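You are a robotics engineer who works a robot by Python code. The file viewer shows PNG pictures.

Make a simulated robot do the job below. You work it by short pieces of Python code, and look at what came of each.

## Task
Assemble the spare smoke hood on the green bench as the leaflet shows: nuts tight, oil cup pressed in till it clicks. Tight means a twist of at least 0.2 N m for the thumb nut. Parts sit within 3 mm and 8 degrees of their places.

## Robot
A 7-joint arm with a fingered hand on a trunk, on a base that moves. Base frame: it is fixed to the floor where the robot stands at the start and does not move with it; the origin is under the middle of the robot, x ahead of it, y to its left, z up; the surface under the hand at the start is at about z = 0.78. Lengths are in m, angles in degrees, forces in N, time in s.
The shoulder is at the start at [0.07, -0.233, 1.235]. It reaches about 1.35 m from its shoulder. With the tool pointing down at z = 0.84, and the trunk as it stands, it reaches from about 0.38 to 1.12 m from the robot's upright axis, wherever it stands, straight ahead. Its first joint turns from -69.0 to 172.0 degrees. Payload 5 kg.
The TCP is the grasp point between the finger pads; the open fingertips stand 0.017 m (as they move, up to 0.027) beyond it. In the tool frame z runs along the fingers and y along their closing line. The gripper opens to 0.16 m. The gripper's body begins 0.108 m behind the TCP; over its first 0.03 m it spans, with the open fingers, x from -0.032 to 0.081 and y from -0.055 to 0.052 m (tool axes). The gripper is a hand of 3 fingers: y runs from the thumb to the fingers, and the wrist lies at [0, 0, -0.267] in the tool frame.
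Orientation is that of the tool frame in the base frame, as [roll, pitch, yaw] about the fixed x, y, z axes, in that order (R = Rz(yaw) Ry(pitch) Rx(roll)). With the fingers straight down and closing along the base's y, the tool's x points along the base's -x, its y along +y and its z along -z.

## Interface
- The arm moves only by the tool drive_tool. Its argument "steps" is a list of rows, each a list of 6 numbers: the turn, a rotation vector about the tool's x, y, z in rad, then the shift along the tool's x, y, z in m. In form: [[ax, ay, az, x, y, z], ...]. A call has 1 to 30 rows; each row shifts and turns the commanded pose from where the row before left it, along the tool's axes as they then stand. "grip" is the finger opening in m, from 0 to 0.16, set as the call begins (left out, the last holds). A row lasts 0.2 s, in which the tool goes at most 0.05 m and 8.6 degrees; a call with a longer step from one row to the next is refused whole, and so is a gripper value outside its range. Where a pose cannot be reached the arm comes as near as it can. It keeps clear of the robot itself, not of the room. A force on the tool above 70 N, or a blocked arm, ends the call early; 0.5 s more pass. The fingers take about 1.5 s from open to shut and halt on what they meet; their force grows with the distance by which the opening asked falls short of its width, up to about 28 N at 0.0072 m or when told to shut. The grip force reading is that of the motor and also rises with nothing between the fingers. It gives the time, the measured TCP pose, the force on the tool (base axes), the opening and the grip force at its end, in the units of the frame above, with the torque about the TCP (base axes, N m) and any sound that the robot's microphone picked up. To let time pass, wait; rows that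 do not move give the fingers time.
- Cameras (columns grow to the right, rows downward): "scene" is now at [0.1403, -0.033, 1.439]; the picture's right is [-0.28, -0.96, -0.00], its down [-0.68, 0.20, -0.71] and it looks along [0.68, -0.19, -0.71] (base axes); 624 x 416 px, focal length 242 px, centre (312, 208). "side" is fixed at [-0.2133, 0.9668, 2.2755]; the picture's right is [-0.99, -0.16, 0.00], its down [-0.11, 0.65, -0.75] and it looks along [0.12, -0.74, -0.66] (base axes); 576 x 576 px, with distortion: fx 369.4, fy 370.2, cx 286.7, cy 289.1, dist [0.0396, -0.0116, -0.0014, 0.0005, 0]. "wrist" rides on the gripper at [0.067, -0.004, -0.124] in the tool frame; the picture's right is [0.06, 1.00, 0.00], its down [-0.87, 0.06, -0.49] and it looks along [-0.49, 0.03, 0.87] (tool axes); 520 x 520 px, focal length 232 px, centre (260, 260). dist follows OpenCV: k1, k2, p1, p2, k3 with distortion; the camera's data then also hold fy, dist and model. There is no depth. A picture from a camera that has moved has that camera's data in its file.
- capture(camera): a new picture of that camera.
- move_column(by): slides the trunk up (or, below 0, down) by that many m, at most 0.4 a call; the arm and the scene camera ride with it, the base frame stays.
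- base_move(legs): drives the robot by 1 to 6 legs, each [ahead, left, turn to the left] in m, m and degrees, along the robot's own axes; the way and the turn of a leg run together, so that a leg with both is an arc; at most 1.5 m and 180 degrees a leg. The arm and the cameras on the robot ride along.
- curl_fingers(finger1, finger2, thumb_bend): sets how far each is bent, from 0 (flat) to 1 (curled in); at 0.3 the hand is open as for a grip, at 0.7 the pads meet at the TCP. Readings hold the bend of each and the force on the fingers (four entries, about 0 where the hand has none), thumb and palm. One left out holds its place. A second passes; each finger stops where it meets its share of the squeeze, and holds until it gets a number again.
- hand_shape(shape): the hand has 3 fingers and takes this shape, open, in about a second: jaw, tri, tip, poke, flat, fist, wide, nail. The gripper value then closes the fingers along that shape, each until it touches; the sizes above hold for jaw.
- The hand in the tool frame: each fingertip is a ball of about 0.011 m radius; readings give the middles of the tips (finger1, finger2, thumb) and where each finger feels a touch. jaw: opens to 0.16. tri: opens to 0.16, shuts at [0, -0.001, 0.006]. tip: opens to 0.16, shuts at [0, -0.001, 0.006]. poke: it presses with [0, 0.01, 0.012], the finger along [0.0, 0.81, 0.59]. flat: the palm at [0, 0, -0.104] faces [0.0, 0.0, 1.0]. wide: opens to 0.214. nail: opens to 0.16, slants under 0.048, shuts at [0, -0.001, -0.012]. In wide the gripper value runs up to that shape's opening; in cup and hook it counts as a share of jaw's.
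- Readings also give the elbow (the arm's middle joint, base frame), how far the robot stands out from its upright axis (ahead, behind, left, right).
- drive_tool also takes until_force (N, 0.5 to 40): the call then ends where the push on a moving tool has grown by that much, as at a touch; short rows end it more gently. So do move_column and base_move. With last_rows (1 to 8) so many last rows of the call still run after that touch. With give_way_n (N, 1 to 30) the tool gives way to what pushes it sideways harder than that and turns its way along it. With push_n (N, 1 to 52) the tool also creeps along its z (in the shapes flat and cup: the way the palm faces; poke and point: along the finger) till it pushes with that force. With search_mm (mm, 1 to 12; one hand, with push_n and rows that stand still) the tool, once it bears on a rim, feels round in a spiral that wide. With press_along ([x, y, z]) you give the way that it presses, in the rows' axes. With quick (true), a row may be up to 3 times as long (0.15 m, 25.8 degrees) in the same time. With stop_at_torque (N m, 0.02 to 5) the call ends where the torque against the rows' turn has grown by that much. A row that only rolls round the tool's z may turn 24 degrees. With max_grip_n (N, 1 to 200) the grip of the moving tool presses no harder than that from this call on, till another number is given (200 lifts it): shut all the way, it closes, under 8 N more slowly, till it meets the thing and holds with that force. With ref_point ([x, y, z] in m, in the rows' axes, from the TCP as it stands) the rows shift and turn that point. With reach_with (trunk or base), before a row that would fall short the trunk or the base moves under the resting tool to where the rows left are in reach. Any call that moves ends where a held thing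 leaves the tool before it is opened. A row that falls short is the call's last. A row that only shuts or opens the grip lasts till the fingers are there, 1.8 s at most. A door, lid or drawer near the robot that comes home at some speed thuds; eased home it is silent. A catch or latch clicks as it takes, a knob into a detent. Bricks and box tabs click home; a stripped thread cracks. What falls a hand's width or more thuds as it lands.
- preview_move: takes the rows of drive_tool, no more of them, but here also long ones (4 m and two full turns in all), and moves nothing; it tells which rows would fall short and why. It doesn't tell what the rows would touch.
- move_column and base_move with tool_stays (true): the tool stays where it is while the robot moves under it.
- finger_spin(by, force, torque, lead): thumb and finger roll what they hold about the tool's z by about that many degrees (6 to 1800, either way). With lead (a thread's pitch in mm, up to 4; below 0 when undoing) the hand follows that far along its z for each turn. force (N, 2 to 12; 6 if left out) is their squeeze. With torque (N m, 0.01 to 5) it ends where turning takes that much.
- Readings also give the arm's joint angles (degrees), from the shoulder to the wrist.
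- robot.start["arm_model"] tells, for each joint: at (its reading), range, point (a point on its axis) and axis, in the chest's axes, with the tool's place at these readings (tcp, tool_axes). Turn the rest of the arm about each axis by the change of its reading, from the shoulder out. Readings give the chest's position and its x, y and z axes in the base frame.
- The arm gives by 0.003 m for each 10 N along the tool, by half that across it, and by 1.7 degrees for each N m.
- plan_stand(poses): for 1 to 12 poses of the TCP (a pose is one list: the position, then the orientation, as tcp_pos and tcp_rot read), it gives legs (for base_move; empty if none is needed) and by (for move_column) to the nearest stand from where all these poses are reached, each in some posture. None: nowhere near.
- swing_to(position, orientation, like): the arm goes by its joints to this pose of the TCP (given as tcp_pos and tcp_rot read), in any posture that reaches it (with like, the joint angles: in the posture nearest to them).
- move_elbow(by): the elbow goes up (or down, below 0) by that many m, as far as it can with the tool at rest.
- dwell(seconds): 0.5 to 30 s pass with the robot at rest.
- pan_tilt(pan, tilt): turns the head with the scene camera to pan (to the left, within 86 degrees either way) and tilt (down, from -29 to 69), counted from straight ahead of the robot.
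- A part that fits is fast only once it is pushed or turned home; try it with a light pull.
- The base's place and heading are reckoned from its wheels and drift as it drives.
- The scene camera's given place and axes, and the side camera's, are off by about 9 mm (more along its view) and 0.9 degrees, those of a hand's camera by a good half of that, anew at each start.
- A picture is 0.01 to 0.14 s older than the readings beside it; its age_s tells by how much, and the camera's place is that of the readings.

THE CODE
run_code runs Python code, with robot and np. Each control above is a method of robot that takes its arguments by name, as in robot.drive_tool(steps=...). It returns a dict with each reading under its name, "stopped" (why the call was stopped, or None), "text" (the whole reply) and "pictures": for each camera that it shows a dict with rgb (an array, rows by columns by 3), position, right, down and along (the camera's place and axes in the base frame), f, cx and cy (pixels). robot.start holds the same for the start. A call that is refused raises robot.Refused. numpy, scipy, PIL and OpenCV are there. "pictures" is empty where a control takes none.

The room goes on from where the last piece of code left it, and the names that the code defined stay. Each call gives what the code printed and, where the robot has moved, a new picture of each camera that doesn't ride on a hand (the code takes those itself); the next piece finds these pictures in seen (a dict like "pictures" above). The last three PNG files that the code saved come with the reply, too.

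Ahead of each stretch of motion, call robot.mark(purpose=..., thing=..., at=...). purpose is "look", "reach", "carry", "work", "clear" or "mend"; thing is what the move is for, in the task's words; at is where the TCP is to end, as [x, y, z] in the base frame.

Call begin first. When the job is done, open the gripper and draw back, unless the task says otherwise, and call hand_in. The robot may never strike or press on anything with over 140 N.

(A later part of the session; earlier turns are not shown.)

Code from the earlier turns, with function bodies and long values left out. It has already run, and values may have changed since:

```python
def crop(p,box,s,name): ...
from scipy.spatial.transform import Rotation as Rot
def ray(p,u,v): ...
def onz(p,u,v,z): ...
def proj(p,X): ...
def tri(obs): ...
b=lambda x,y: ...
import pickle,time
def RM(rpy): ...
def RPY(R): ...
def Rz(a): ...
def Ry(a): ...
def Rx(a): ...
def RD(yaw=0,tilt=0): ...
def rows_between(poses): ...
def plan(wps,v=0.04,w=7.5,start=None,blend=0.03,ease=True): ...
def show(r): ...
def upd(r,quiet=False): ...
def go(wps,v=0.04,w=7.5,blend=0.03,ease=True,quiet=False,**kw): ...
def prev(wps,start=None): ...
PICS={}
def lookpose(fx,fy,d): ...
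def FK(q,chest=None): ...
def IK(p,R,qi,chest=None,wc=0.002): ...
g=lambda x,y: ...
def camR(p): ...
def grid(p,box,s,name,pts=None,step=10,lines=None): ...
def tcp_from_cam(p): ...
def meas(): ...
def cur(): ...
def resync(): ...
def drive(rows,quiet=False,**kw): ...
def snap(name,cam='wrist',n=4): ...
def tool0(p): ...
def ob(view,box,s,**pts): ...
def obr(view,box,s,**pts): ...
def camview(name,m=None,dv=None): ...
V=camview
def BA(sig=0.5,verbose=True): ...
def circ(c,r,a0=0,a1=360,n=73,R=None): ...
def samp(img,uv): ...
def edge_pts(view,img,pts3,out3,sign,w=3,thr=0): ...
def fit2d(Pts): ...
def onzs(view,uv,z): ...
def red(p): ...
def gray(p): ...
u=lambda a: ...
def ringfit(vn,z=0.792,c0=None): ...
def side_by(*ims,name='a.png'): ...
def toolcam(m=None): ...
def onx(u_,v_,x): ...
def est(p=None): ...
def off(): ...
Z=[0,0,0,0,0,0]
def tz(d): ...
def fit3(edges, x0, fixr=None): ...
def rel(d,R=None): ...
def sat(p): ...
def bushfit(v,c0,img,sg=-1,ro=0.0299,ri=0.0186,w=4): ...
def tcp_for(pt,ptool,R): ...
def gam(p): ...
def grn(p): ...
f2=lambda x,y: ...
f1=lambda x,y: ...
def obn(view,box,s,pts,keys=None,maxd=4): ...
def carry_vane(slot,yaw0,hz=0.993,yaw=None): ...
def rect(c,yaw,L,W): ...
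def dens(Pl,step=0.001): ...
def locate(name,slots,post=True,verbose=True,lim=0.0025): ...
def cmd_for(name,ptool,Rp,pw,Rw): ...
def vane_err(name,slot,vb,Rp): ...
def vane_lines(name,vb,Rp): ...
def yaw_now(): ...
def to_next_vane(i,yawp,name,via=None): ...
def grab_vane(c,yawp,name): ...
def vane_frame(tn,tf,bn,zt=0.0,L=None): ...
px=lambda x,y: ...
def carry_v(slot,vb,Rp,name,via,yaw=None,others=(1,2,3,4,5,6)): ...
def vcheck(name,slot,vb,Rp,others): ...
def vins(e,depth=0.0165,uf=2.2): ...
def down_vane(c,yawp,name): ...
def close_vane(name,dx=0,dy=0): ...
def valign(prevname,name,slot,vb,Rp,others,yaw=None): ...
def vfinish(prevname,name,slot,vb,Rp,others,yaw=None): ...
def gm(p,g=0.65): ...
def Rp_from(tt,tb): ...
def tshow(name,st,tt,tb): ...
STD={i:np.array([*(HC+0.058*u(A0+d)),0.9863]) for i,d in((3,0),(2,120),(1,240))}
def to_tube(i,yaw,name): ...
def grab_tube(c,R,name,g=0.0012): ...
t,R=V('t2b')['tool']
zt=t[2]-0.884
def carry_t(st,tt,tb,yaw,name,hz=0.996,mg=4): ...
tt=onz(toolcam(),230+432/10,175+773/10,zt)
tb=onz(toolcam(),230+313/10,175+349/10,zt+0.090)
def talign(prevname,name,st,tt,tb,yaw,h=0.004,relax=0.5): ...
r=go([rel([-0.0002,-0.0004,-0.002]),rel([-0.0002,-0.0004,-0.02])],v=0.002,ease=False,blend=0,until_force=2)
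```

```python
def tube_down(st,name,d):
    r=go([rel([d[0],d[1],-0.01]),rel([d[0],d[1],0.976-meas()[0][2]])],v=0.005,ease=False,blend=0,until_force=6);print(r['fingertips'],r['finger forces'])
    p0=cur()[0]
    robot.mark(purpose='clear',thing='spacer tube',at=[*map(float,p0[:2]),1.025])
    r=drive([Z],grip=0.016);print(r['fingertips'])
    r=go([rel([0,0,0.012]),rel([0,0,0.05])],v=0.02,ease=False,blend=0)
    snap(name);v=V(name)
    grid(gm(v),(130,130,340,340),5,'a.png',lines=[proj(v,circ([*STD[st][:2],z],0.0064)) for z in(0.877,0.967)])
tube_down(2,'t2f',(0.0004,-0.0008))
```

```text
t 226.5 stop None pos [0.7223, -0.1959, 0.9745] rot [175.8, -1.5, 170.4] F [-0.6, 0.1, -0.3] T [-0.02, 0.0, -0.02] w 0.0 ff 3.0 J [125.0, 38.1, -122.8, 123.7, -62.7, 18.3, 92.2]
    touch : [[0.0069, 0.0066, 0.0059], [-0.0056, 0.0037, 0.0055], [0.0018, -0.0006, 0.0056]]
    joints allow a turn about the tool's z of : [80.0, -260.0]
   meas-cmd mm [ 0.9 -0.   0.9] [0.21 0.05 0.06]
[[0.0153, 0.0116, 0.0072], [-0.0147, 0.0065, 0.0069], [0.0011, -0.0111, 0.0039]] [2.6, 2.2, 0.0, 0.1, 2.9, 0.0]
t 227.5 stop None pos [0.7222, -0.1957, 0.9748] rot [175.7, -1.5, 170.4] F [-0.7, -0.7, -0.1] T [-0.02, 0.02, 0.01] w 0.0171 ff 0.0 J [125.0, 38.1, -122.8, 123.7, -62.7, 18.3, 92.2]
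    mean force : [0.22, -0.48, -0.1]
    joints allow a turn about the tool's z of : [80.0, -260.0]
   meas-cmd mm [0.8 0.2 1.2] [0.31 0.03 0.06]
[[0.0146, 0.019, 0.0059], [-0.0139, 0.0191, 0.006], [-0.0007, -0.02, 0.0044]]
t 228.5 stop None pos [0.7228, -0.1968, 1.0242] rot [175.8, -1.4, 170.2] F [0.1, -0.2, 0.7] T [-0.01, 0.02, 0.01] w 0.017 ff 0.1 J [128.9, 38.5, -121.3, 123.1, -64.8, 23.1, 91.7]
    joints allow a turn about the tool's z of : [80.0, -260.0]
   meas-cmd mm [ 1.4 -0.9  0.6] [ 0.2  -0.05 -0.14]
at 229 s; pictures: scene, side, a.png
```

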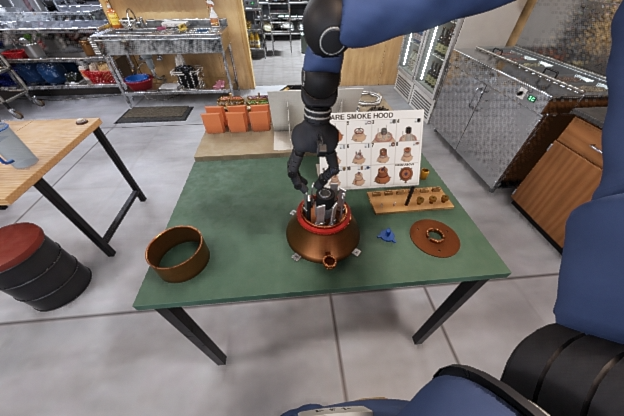

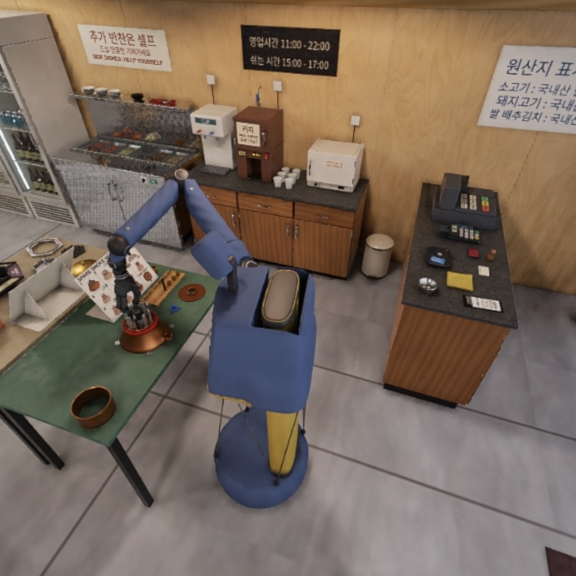

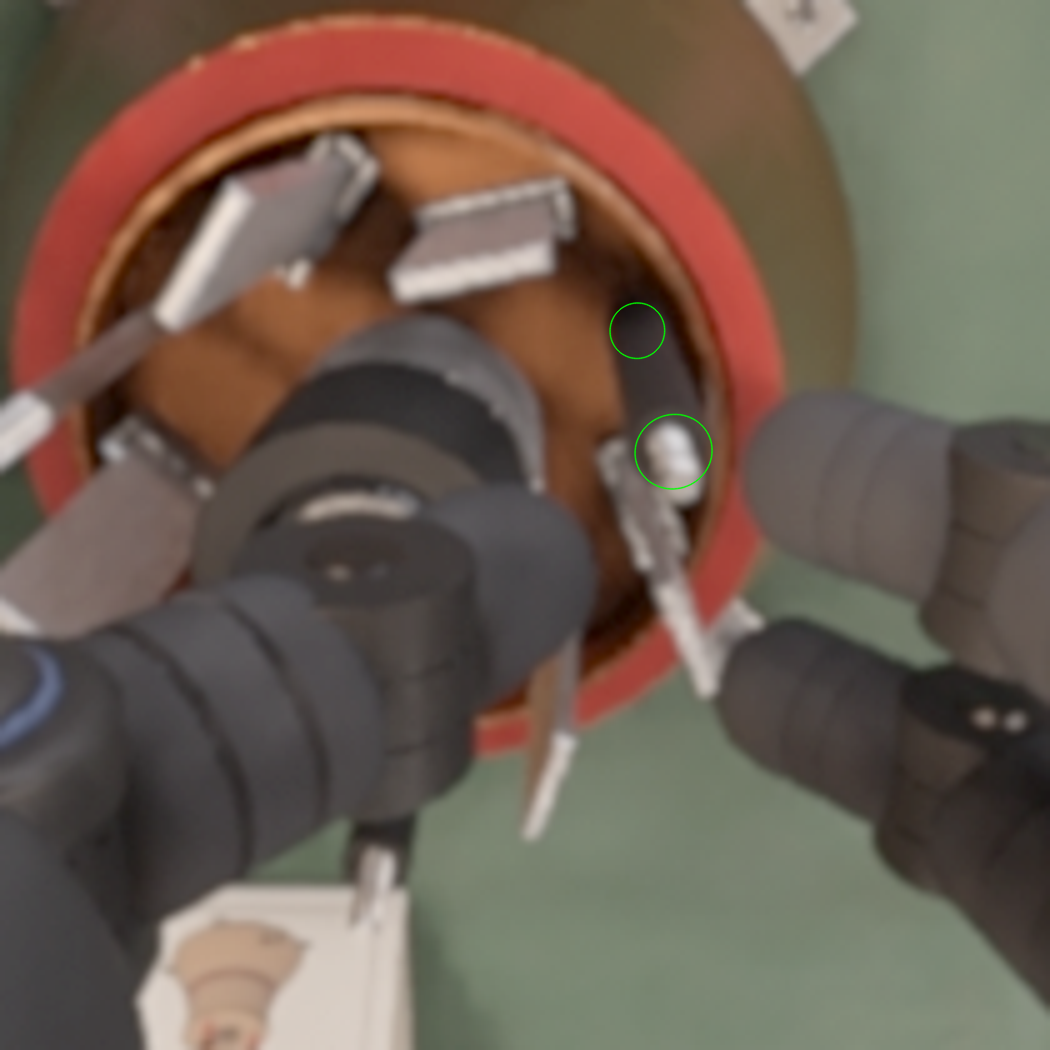

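```python
to_tube(3,60,'t3a')
```

```text
t 231.6 stop None pos [0.7742, -0.5898, 0.9188] rot [179.9, 0.1, -120.2] F [0.1, 0.6, -0.5] T [0.01, -0.03, -0.01] w 0.0264 ff 0.0 J [128.9, 63.6, -137.3, 104.7, -74.7, 12.6, -24.0]
    joints allow a turn about the tool's z of : [190.0, -140.0]
   meas-cmd mm [-0.4  2.  -1.2] [ 0.14  0.04 -0.2 ]
at 232 s; pictures: scene, side, a.png
```

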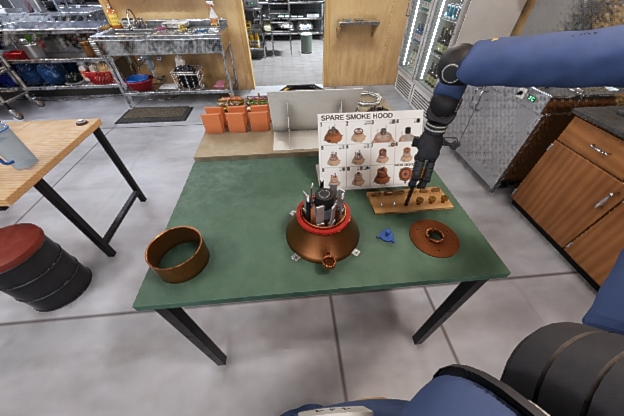

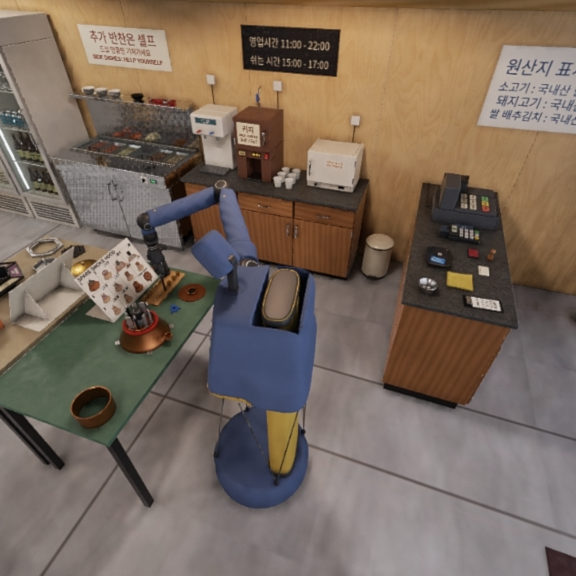

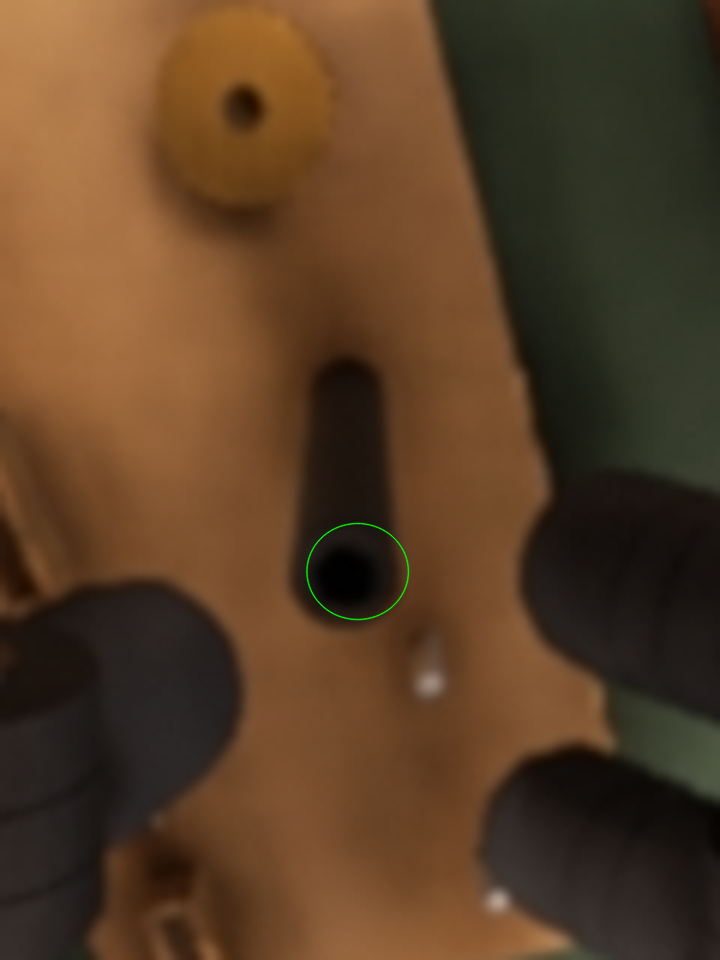

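```python
c=onz(V('t3a'),200+344/6,130+576/6,0.884)[:2];print(c)
grab_tube(c,RD(66),'t3b')
```

```text
[ 0.7763 -0.592 ]
t 234.3 stop None pos [0.7801, -0.5968, 0.8809] rot [179.7, 0.1, -114.3] F [-1.0, 0.9, -0.2] T [-0.01, 0.01, 0.02] w 0.0015 ff 5.6 J [123.5, 64.0, -134.6, 102.6, -73.6, 10.6, -31.3]
    mean force : [-0.16, 0.13, 0.11]
    touch : [[0.0061, 0.0051, 0.0059], [-0.0073, 0.0067, 0.0059], [-0.002, -0.0024, 0.0045]]
    joints allow a turn about the tool's z of : [200.0, -140.0]
   meas-cmd mm [-0.8 -0.1 -1.5] [ 0.21  0.23 -0.3 ]
[[0.0157, 0.0083, 0.0065], [-0.0143, 0.0109, 0.0064], [-0.0003, -0.0119, 0.0047]] [0.6, 2.7, 0.0, 0.0, 3.3, 0.0]
[ 0.7812 -0.5967  0.881 ]
at 234 s; pictures: scene, side, a.png
```

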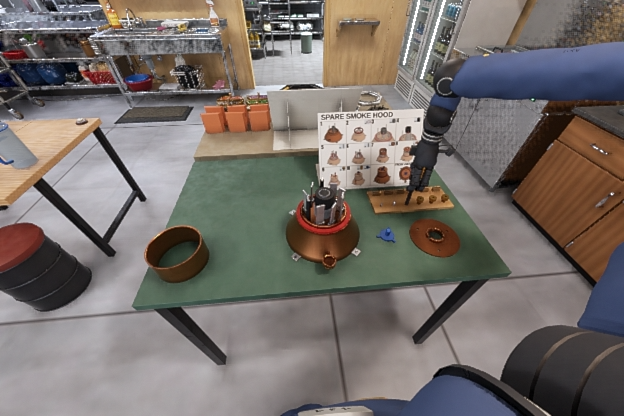

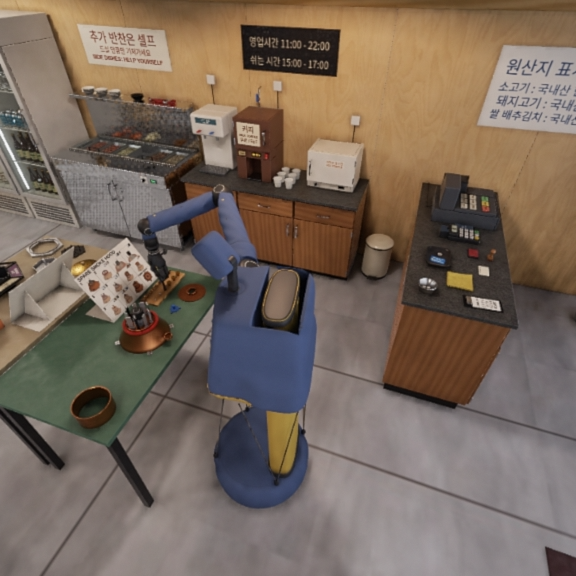

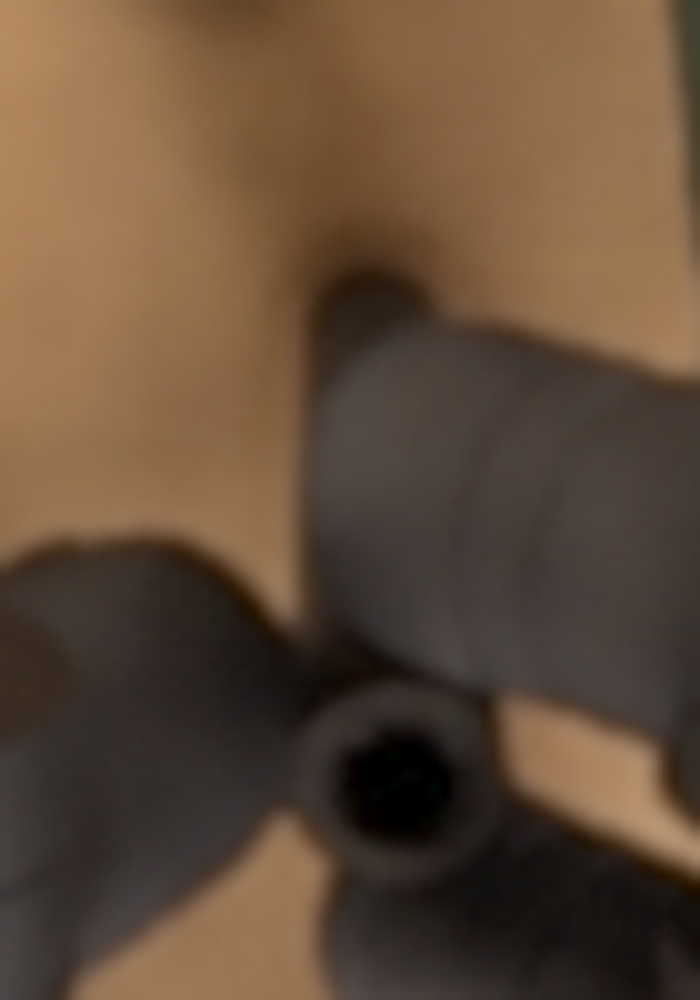

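```python
t,R=V('t3b')['tool'];zt=t[2]-0.884
tt=onz(toolcam(),230+397/10,175+783/10,zt);tb=onz(toolcam(),230+374/10,175+332/10,zt+0.090);print(tt,tb)
tb=(tb+tt+[0,0,0.09])/2+[0,-0.001,0]
carry_t(1,tt,tb,105,'t3c',mg=4.5)
```

```text
[-0.0016  0.005  -0.003 ] [-0.0008  0.0062  0.087 ]
every row is in reach
fingertips at the last pose, as now bent (base frame): [[0.709, -0.305, 1.077], [0.698, -0.277, 1.077], [0.724, -0.286, 1.079]]
t 238.3 stop None pos [0.7119, -0.285, 1.0829] rot [179.4, 0.6, -75.1] F [-0.6, 0.5, -0.4] T [0.02, 0.0, 0.02] w 0.0 ff 3.5 J [137.9, 43.5, -125.6, 123.3, -72.0, 28.1, -31.4]
    touch : [[0.006, 0.0049, 0.0056], [-0.0079, 0.0066, 0.0068], [-0.0021, -0.0013, 0.0049]]
    joints allow a turn about the tool's z of : [200.0, -140.0]
   meas-cmd mm [ 0.2  3.9 -0. ] [ 0.24  0.42 -0.1 ]
[[0.0155, 0.0059, 0.0061], [-0.0149, 0.011, 0.0075], [0.0006, -0.0115, 0.0044]] [1.2, 2.8, 0.0, 0.0, 3.0, 0.0]
locate t3c 19.4 0.75 -0.75
err [0.8 2.4 9.8]
at 238 s; pictures: scene, side, a.png
```

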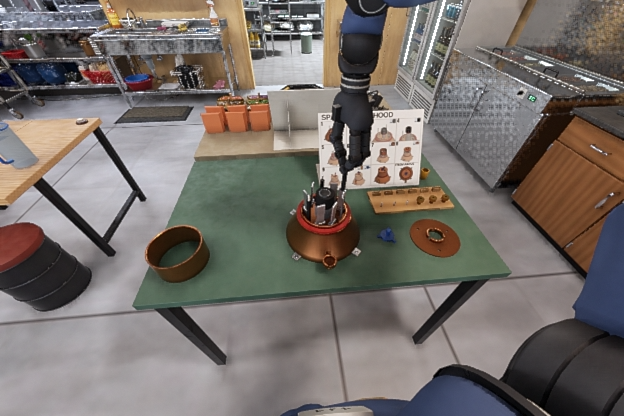

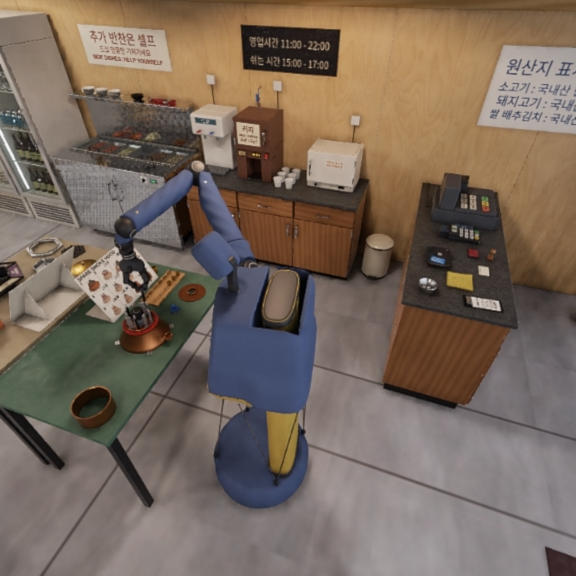

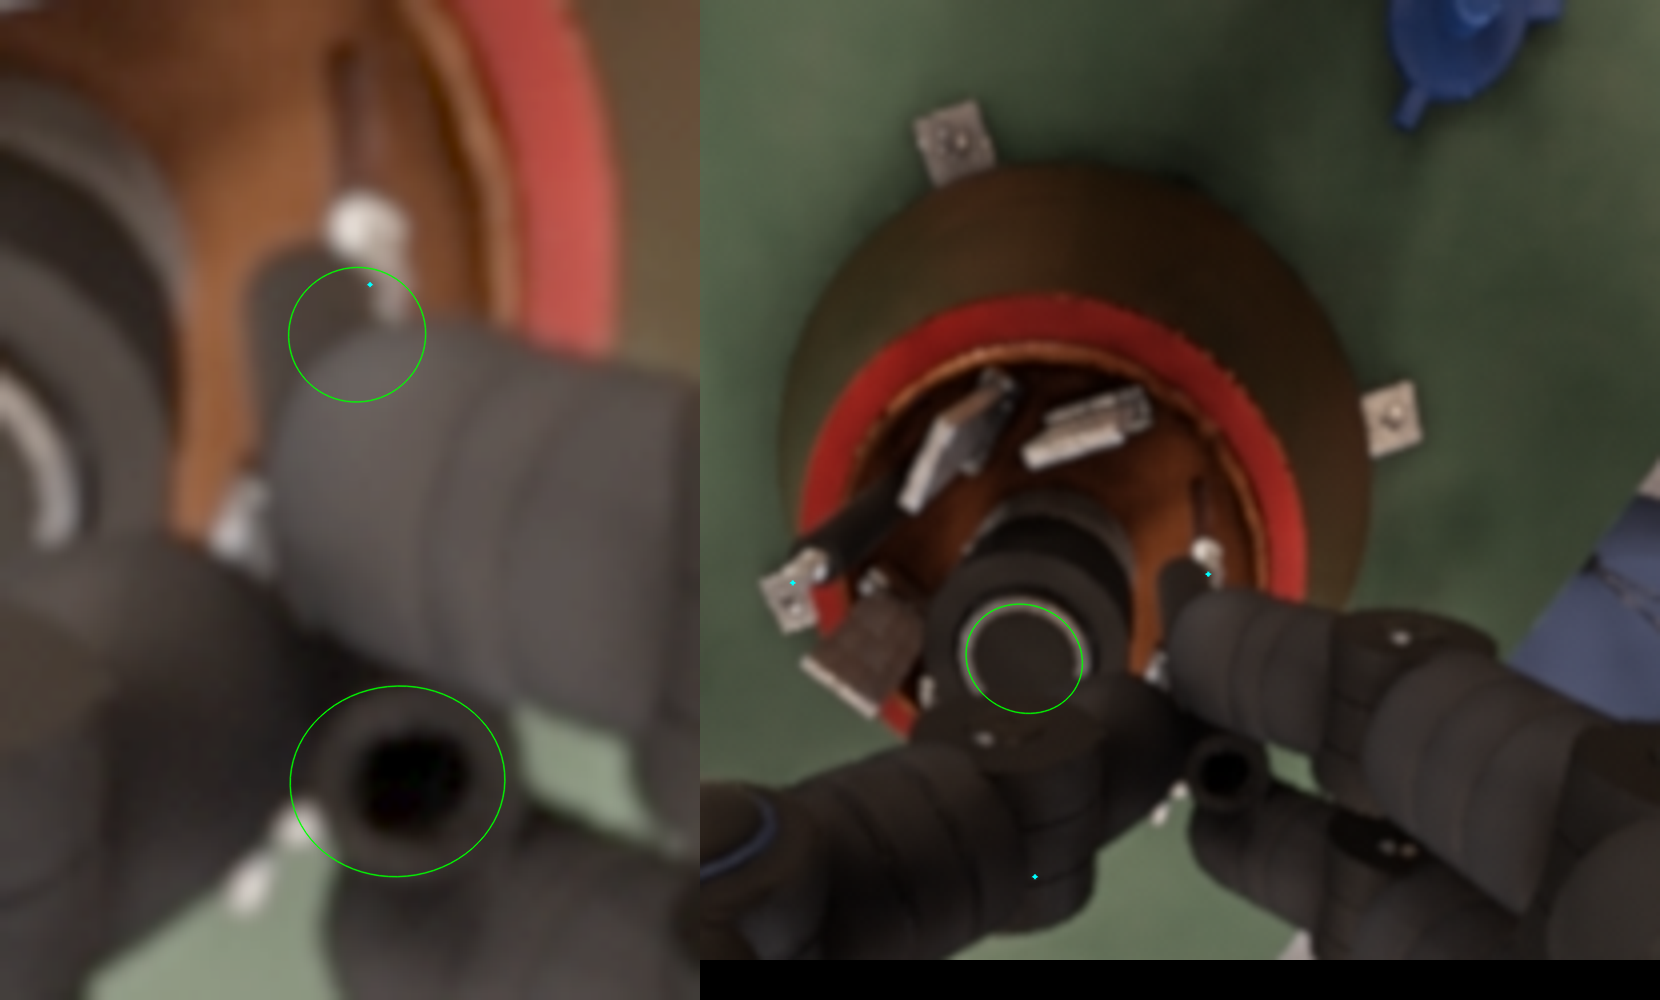

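```python
tt=onz(toolcam(),230+412/10,175+783/10,zt);tb=onz(toolcam(),230+315/10,175+312/10,zt+0.090);print(tt,tb)
talign('t3c','t3d',1,tt,tb,105)
```

```text
[-0.0015  0.0059 -0.003 ] [0.0008 0.0005 0.087 ]
[-0.0004 -0.0004 -0.0059] [-2.8452 -0.925  -0.0968]
t 239.2 stop None pos [0.7128, -0.2881, 1.077] rot [177.2, 1.5, -75.3] F [-0.6, -0.8, -0.5] T [0.0, -0.02, -0.02] w 0.0 ff 3.4 J [137.0, 43.2, -125.9, 121.9, -72.4, 30.0, -32.7]
    touch : [[0.0059, 0.0045, 0.0062], [-0.0071, 0.0067, 0.0057], [-0.0021, -0.002, 0.0051]]
    joints allow a turn about the tool's z of : [200.0, -140.0]
   meas-cmd mm [ 1.4  1.1 -0. ] [ 0.38 -0.21 -0.38]
[[0.0151, 0.0067, 0.005], [-0.0149, 0.011, 0.0075], [0.0006, -0.0117, 0.0038]] [1.1, 2.8, 0.0, 0.0, 2.6, 0.1]
locate t3d 18.8 -0.0 0.5
err [1.9 1.2 3.3]
at 239 s; pictures: scene, side, a.png
```

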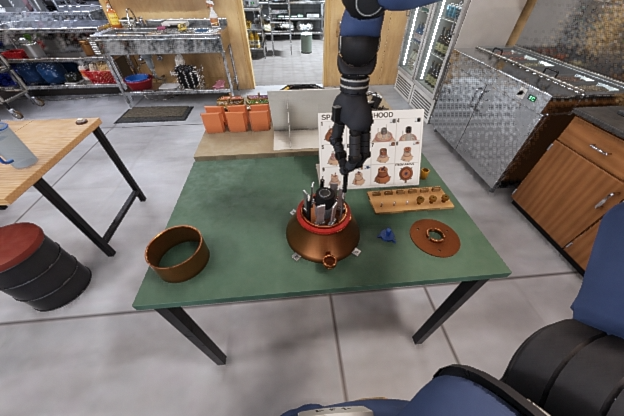

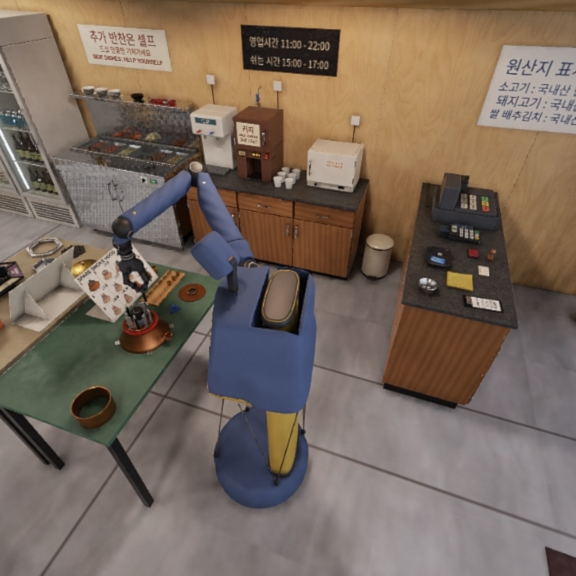

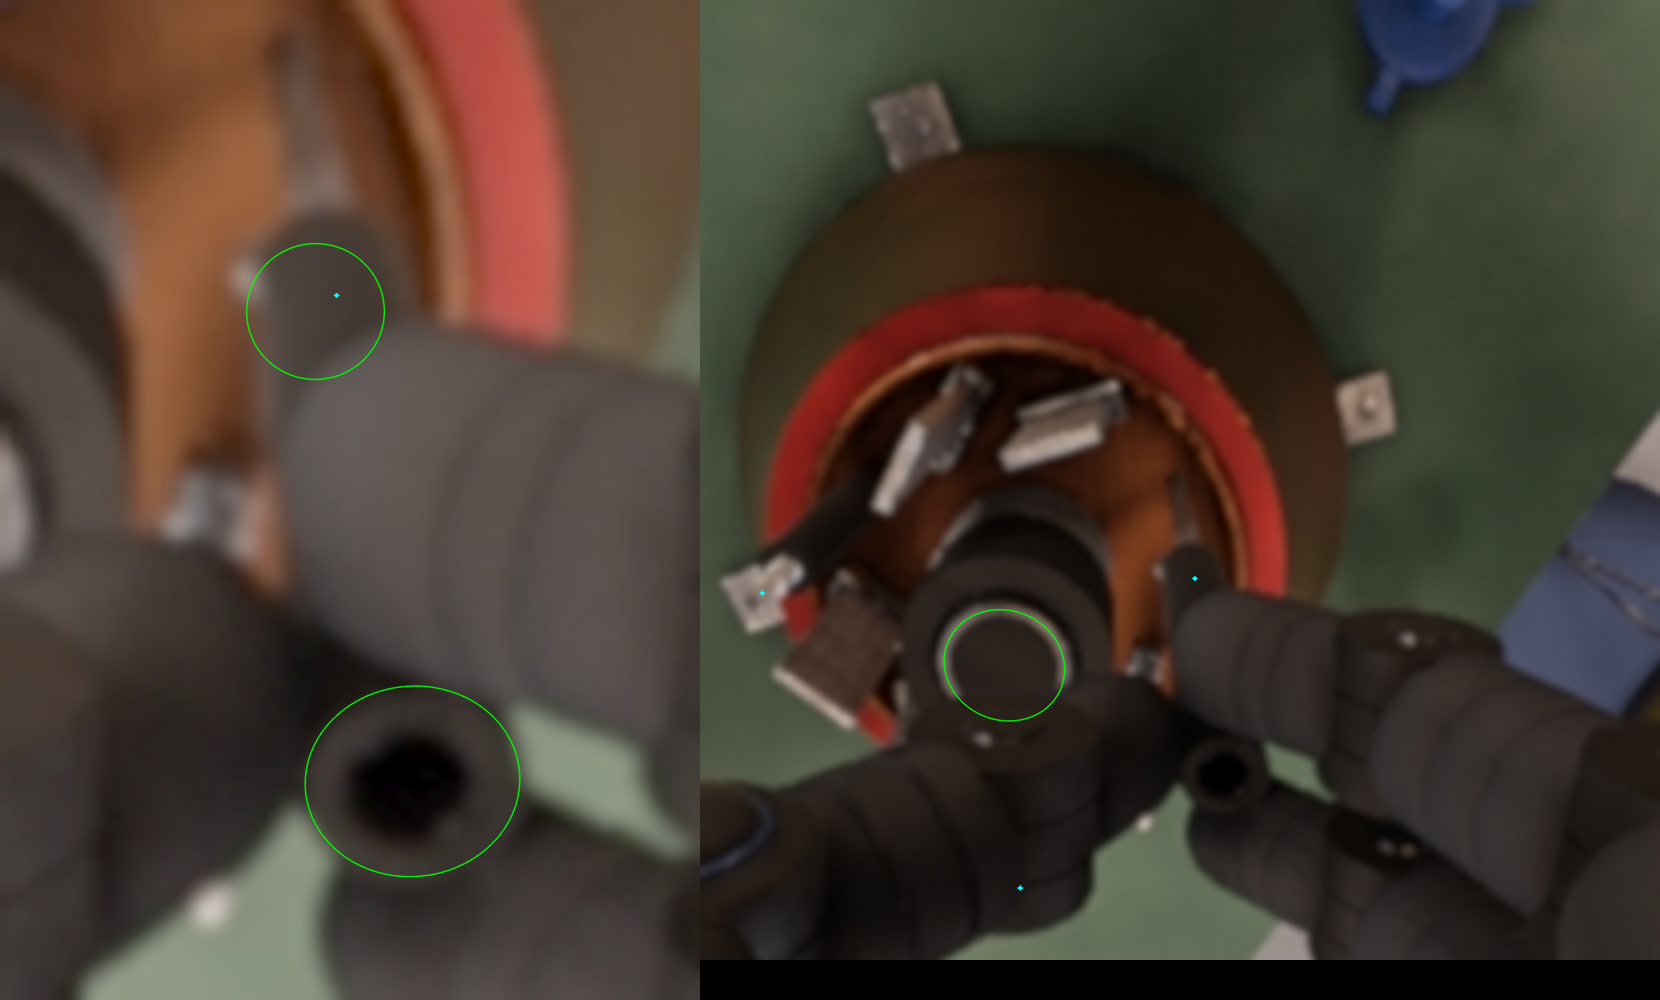

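```python
tt=onz(toolcam(),230+410/10,175+783/10,zt);tb=onz(toolcam(),230+331/10,175+278/10,zt+0.090);print(tt,tb)
t,R=V('t3d')['tool'];e=t+R@tb-STD[1];print(e)
r=go([rel([-e[0],-e[1],0.0005])],v=0.0015,ease=False,max_grip_n=6.5);print(r['fingertips'],r['finger forces'])
snap('t3e');locate('t3e',[],post=True);tshow('t3e',1,tt,tb)
```

```text
[-0.0015  0.0057 -0.003 ] [0.004  0.0018 0.087 ]
[ 0.0015 -0.0023  0.0033]
t 240.0 stop None pos [0.7108, -0.2857, 1.0763] rot [177.1, 1.5, -75.2] F [0.3, 0.0, 0.1] T [-0.03, -0.02, 0.02] w 0.0 ff 4.7 J [137.0, 43.1, -125.7, 122.1, -72.4, 30.0, -32.4]
    touch : [[0.0057, 0.0052, 0.0056], [-0.009, 0.0073, 0.0064], [-0.0021, -0.0009, 0.0048]]
    joints allow a turn about the tool's z of : [200.0, -140.0]
   meas-cmd mm [ 0.9  1.3 -1.2] [ 0.36 -0.11 -0.27]
[[0.0153, 0.0059, 0.0062], [-0.0149, 0.011, 0.0075], [-0.0001, -0.011, 0.0051]] [1.3, 3.2, 0.0, 0.1, 3.7, 0.0]
locate t3e 20.5 -0.0 -0.5
err [-0.2 -0.9  3.7]
at 240 s; pictures: scene, side, a.png
```

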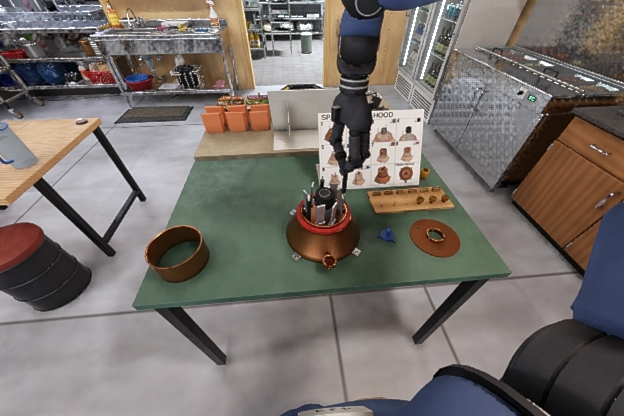

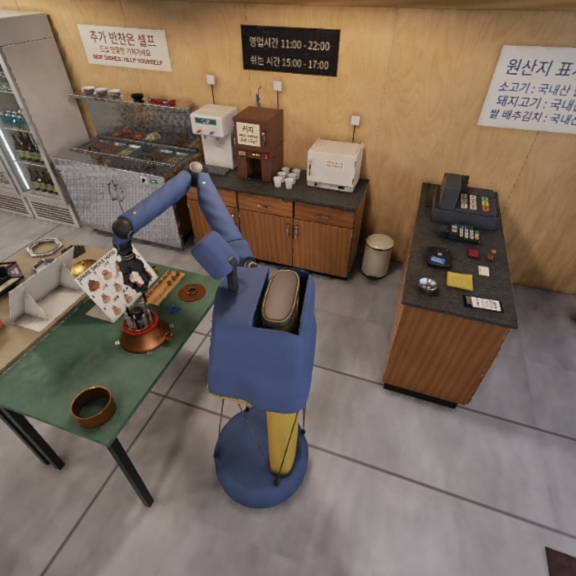

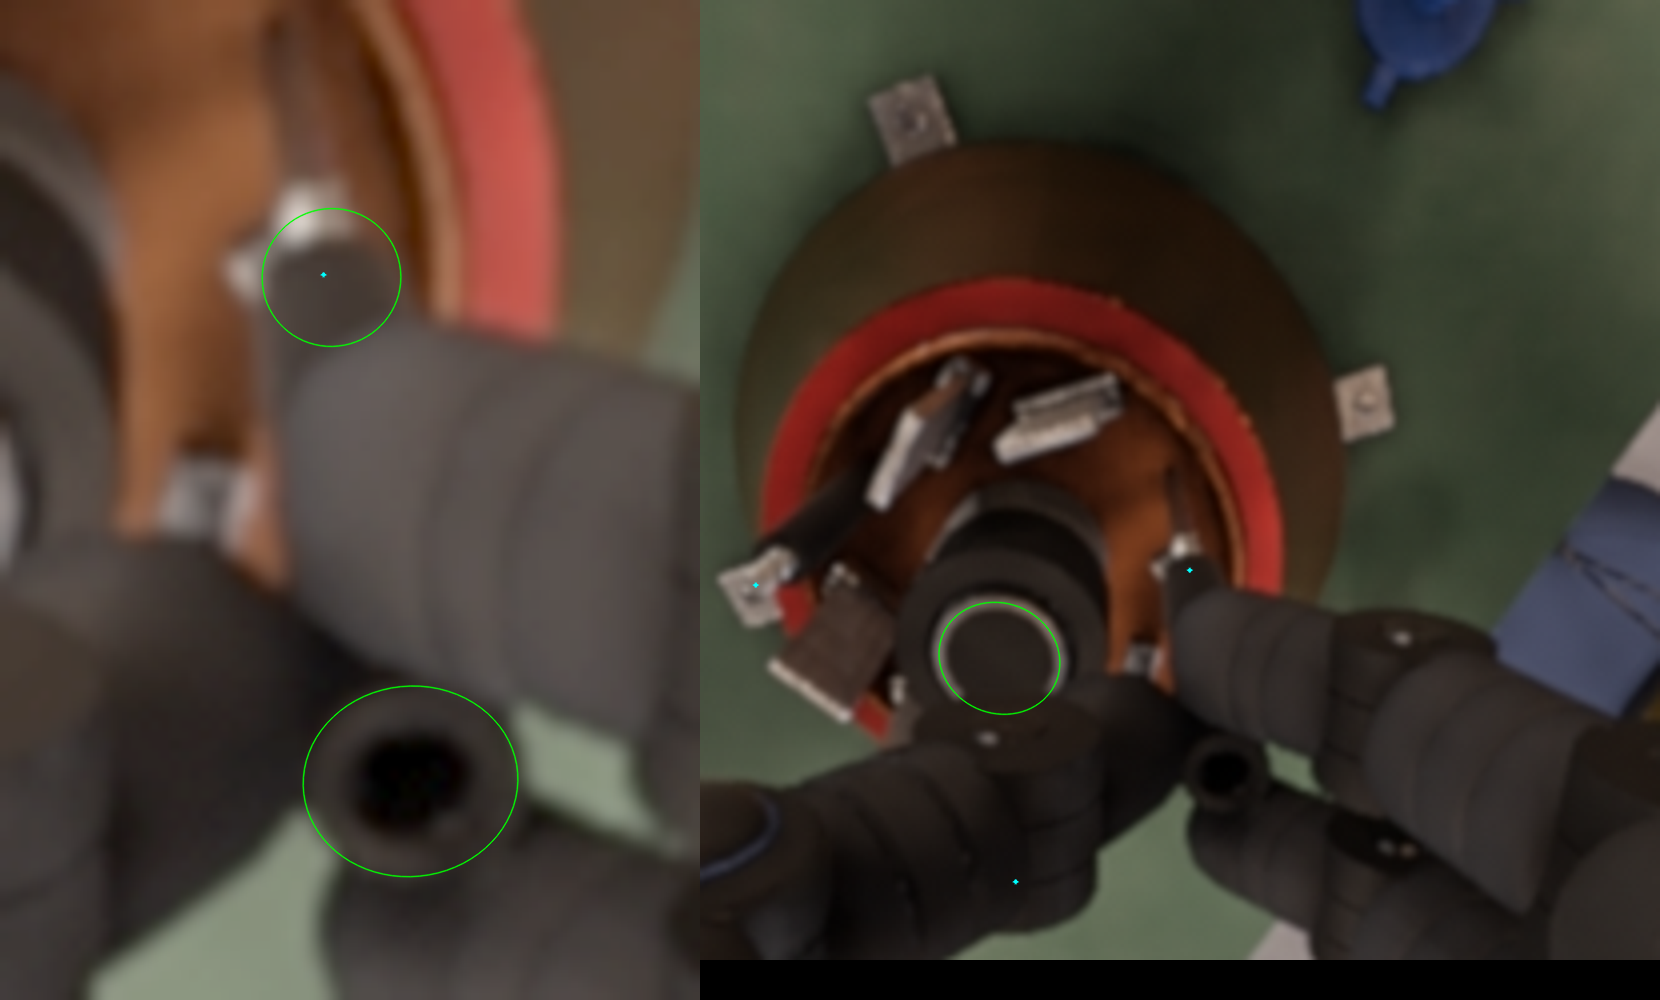

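```python
ims=[]
for i in range(4):
    q=robot.capture(camera='wrist')['pictures']['wrist'];ims.append(grid(gm(q),(248,185,278,220),12,None));time.sleep(0.3)
side_by(*ims)
```

```text
at 240 s; pictures: a.png
```

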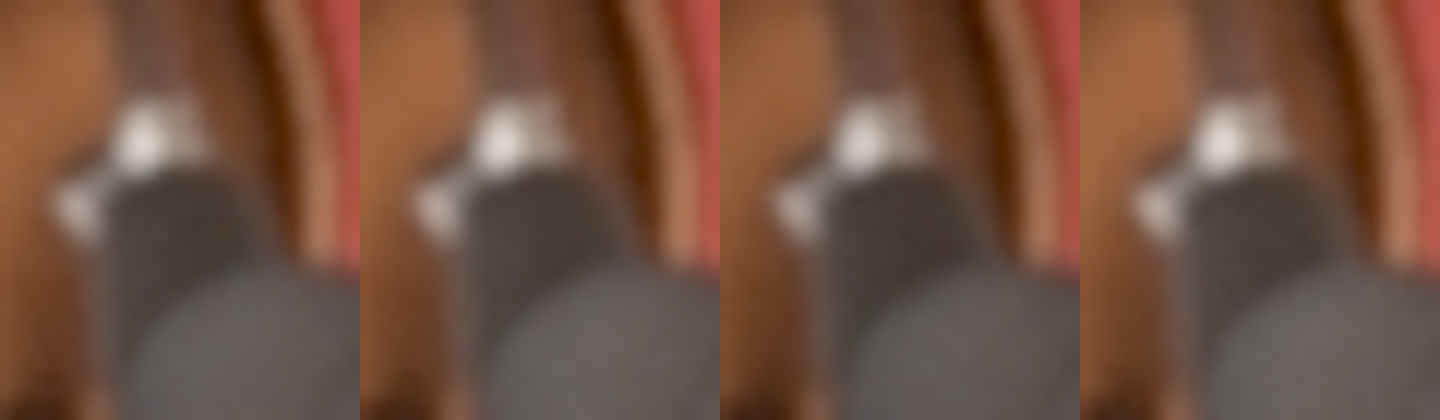

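```python
tb=onz(toolcam(),263.3,205.5,zt+0.090);t,R=V('t3e')['tool'];e=(t+R@tb-STD[1])*0.8;print(e)
r=go([rel([-e[0],-e[1],-0.0012]),rel([-e[0],-e[1],-0.02])],v=0.002,ease=False,blend=0,until_force=2);print(r['fingertips'],r['finger forces'])
snap('t3f');locate('t3f',[],post=True);tshow('t3f',1,tt,tb)
```

```text
[-0.001   0.0012  0.003 ]
t 242.7 stop None pos [0.7127, -0.2882, 1.0574] rot [177.2, 1.6, -75.3] F [-0.2, 0.2, 0.4] T [-0.03, 0.01, -0.03] w 0.0 ff 4.7 J [135.3, 43.4, -126.0, 122.3, -71.7, 28.2, -32.2]
    touch : [[0.0057, 0.0051, 0.006], [-0.0081, 0.0072, 0.0063], [-0.0019, -0.0016, 0.005]]
    joints allow a turn about the tool's z of : [200.0, -140.0]
   meas-cmd mm [ 1.8 -0.1 -0.1] [ 0.48 -0.19 -0.38]
[[0.0153, 0.0059, 0.0062], [-0.0149, 0.011, 0.0075], [-0.0001, -0.011, 0.0051]] [1.4, 3.3, 0.0, 0.0, 3.8, 0.1]
locate t3f 13.9 0.25 0.25
err [  0.8   0.2 -16. ]
at 243 s; pictures: scene, side, a.png
```

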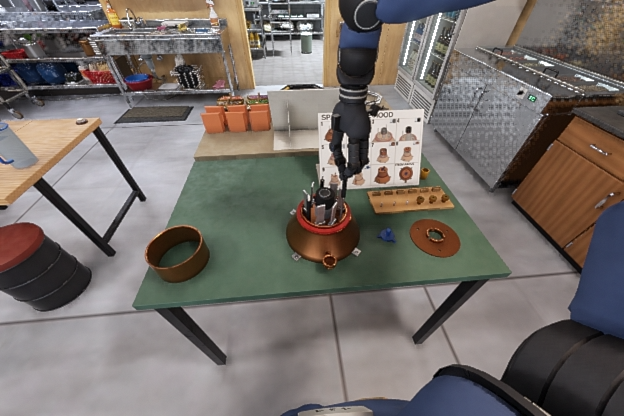

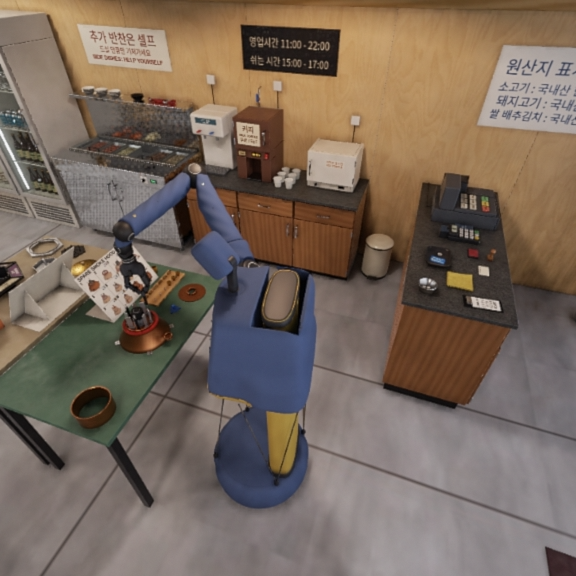

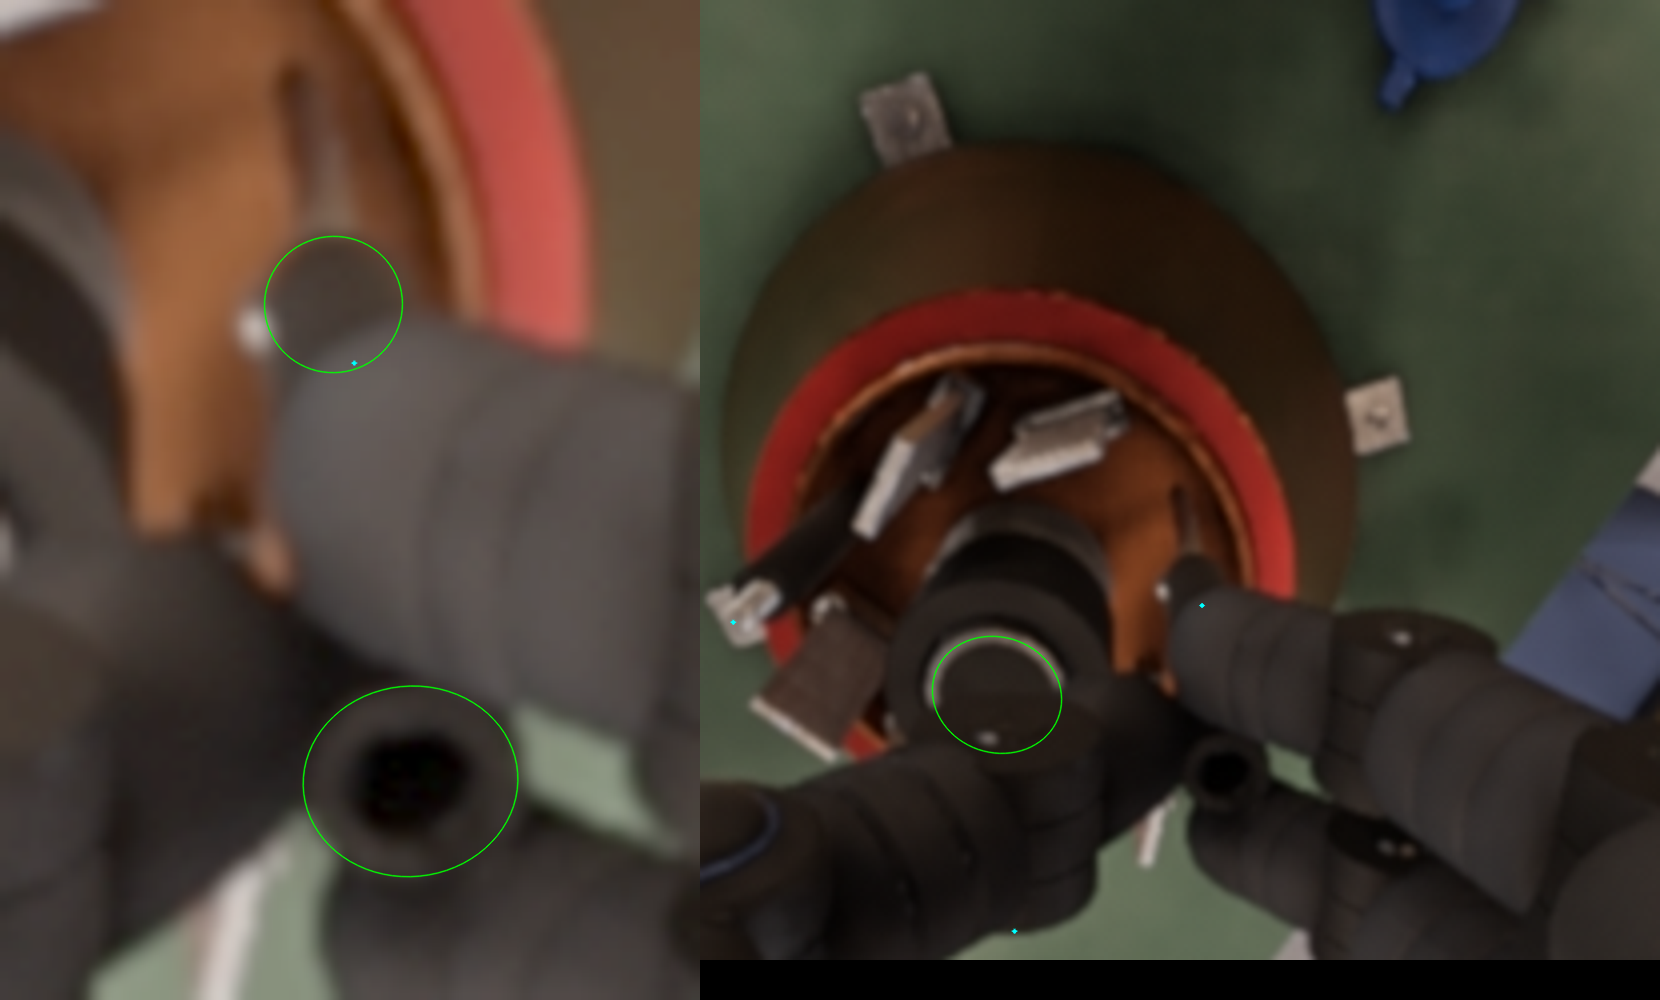

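```python
import inspect
tube_down(1,'t3g',(-0.0006,-0.0002))
```

```text
t 246.6 stop None pos [0.7104, -0.2879, 0.9751] rot [177.1, 1.5, -75.2] F [-0.1, 0.7, -0.2] T [-0.02, -0.02, -0.03] w 0.0 ff 4.3 J [129.0, 43.5, -128.5, 123.9, -67.3, 20.3, -30.5]
    touch : [[0.0062, 0.0048, 0.0063], [-0.0079, 0.0071, 0.0061], [-0.0025, -0.0008, 0.0049]]
    joints allow a turn about the tool's z of : [200.0, -140.0]
   meas-cmd mm [ 0.1  0.4 -1. ] [ 0.36 -0.11 -0.27]
[[0.0153, 0.0059, 0.0062], [-0.0149, 0.011, 0.0075], [-0.0001, -0.011, 0.0051]] [1.7, 3.7, 0.1, 0.0, 3.5, 0.0]
t 247.8 stop None pos [0.7119, -0.2867, 0.976] rot [177.2, 1.5, -75.3] F [0.1, 0.8, 0.2] T [-0.01, -0.05, 0.01] w 0.0167 ff 0.1 J [129.0, 43.5, -128.5, 123.8, -67.3, 20.3, -30.6]
    mean force : [-0.03, 0.15, -0.15]
    joints allow a turn about the tool's z of : [200.0, -140.0]
   meas-cmd mm [ 1.6  1.6 -0.1] [ 0.38 -0.21 -0.38]
[[0.0157, 0.0189, 0.0059], [-0.0152, 0.0194, 0.0058], [0.0003, -0.0195, 0.0051]]
t 248.9 stop None pos [0.7114, -0.2888, 1.0278] rot [177.2, 1.5, -75.4] F [-0.6, -0.1, 0.6] T [-0.02, -0.01, 0.01] w 0.0163 ff 0.0 J [133.1, 43.6, -127.2, 123.3, -69.8, 25.0, -31.4]
    joints allow a turn about the tool's z of : [200.0, -140.0]
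   meas-cmd mm [ 1.1 -0.5  1.7] [ 0.38 -0.21 -0.48]
at 249 s; pictures: scene, side, a.png
```

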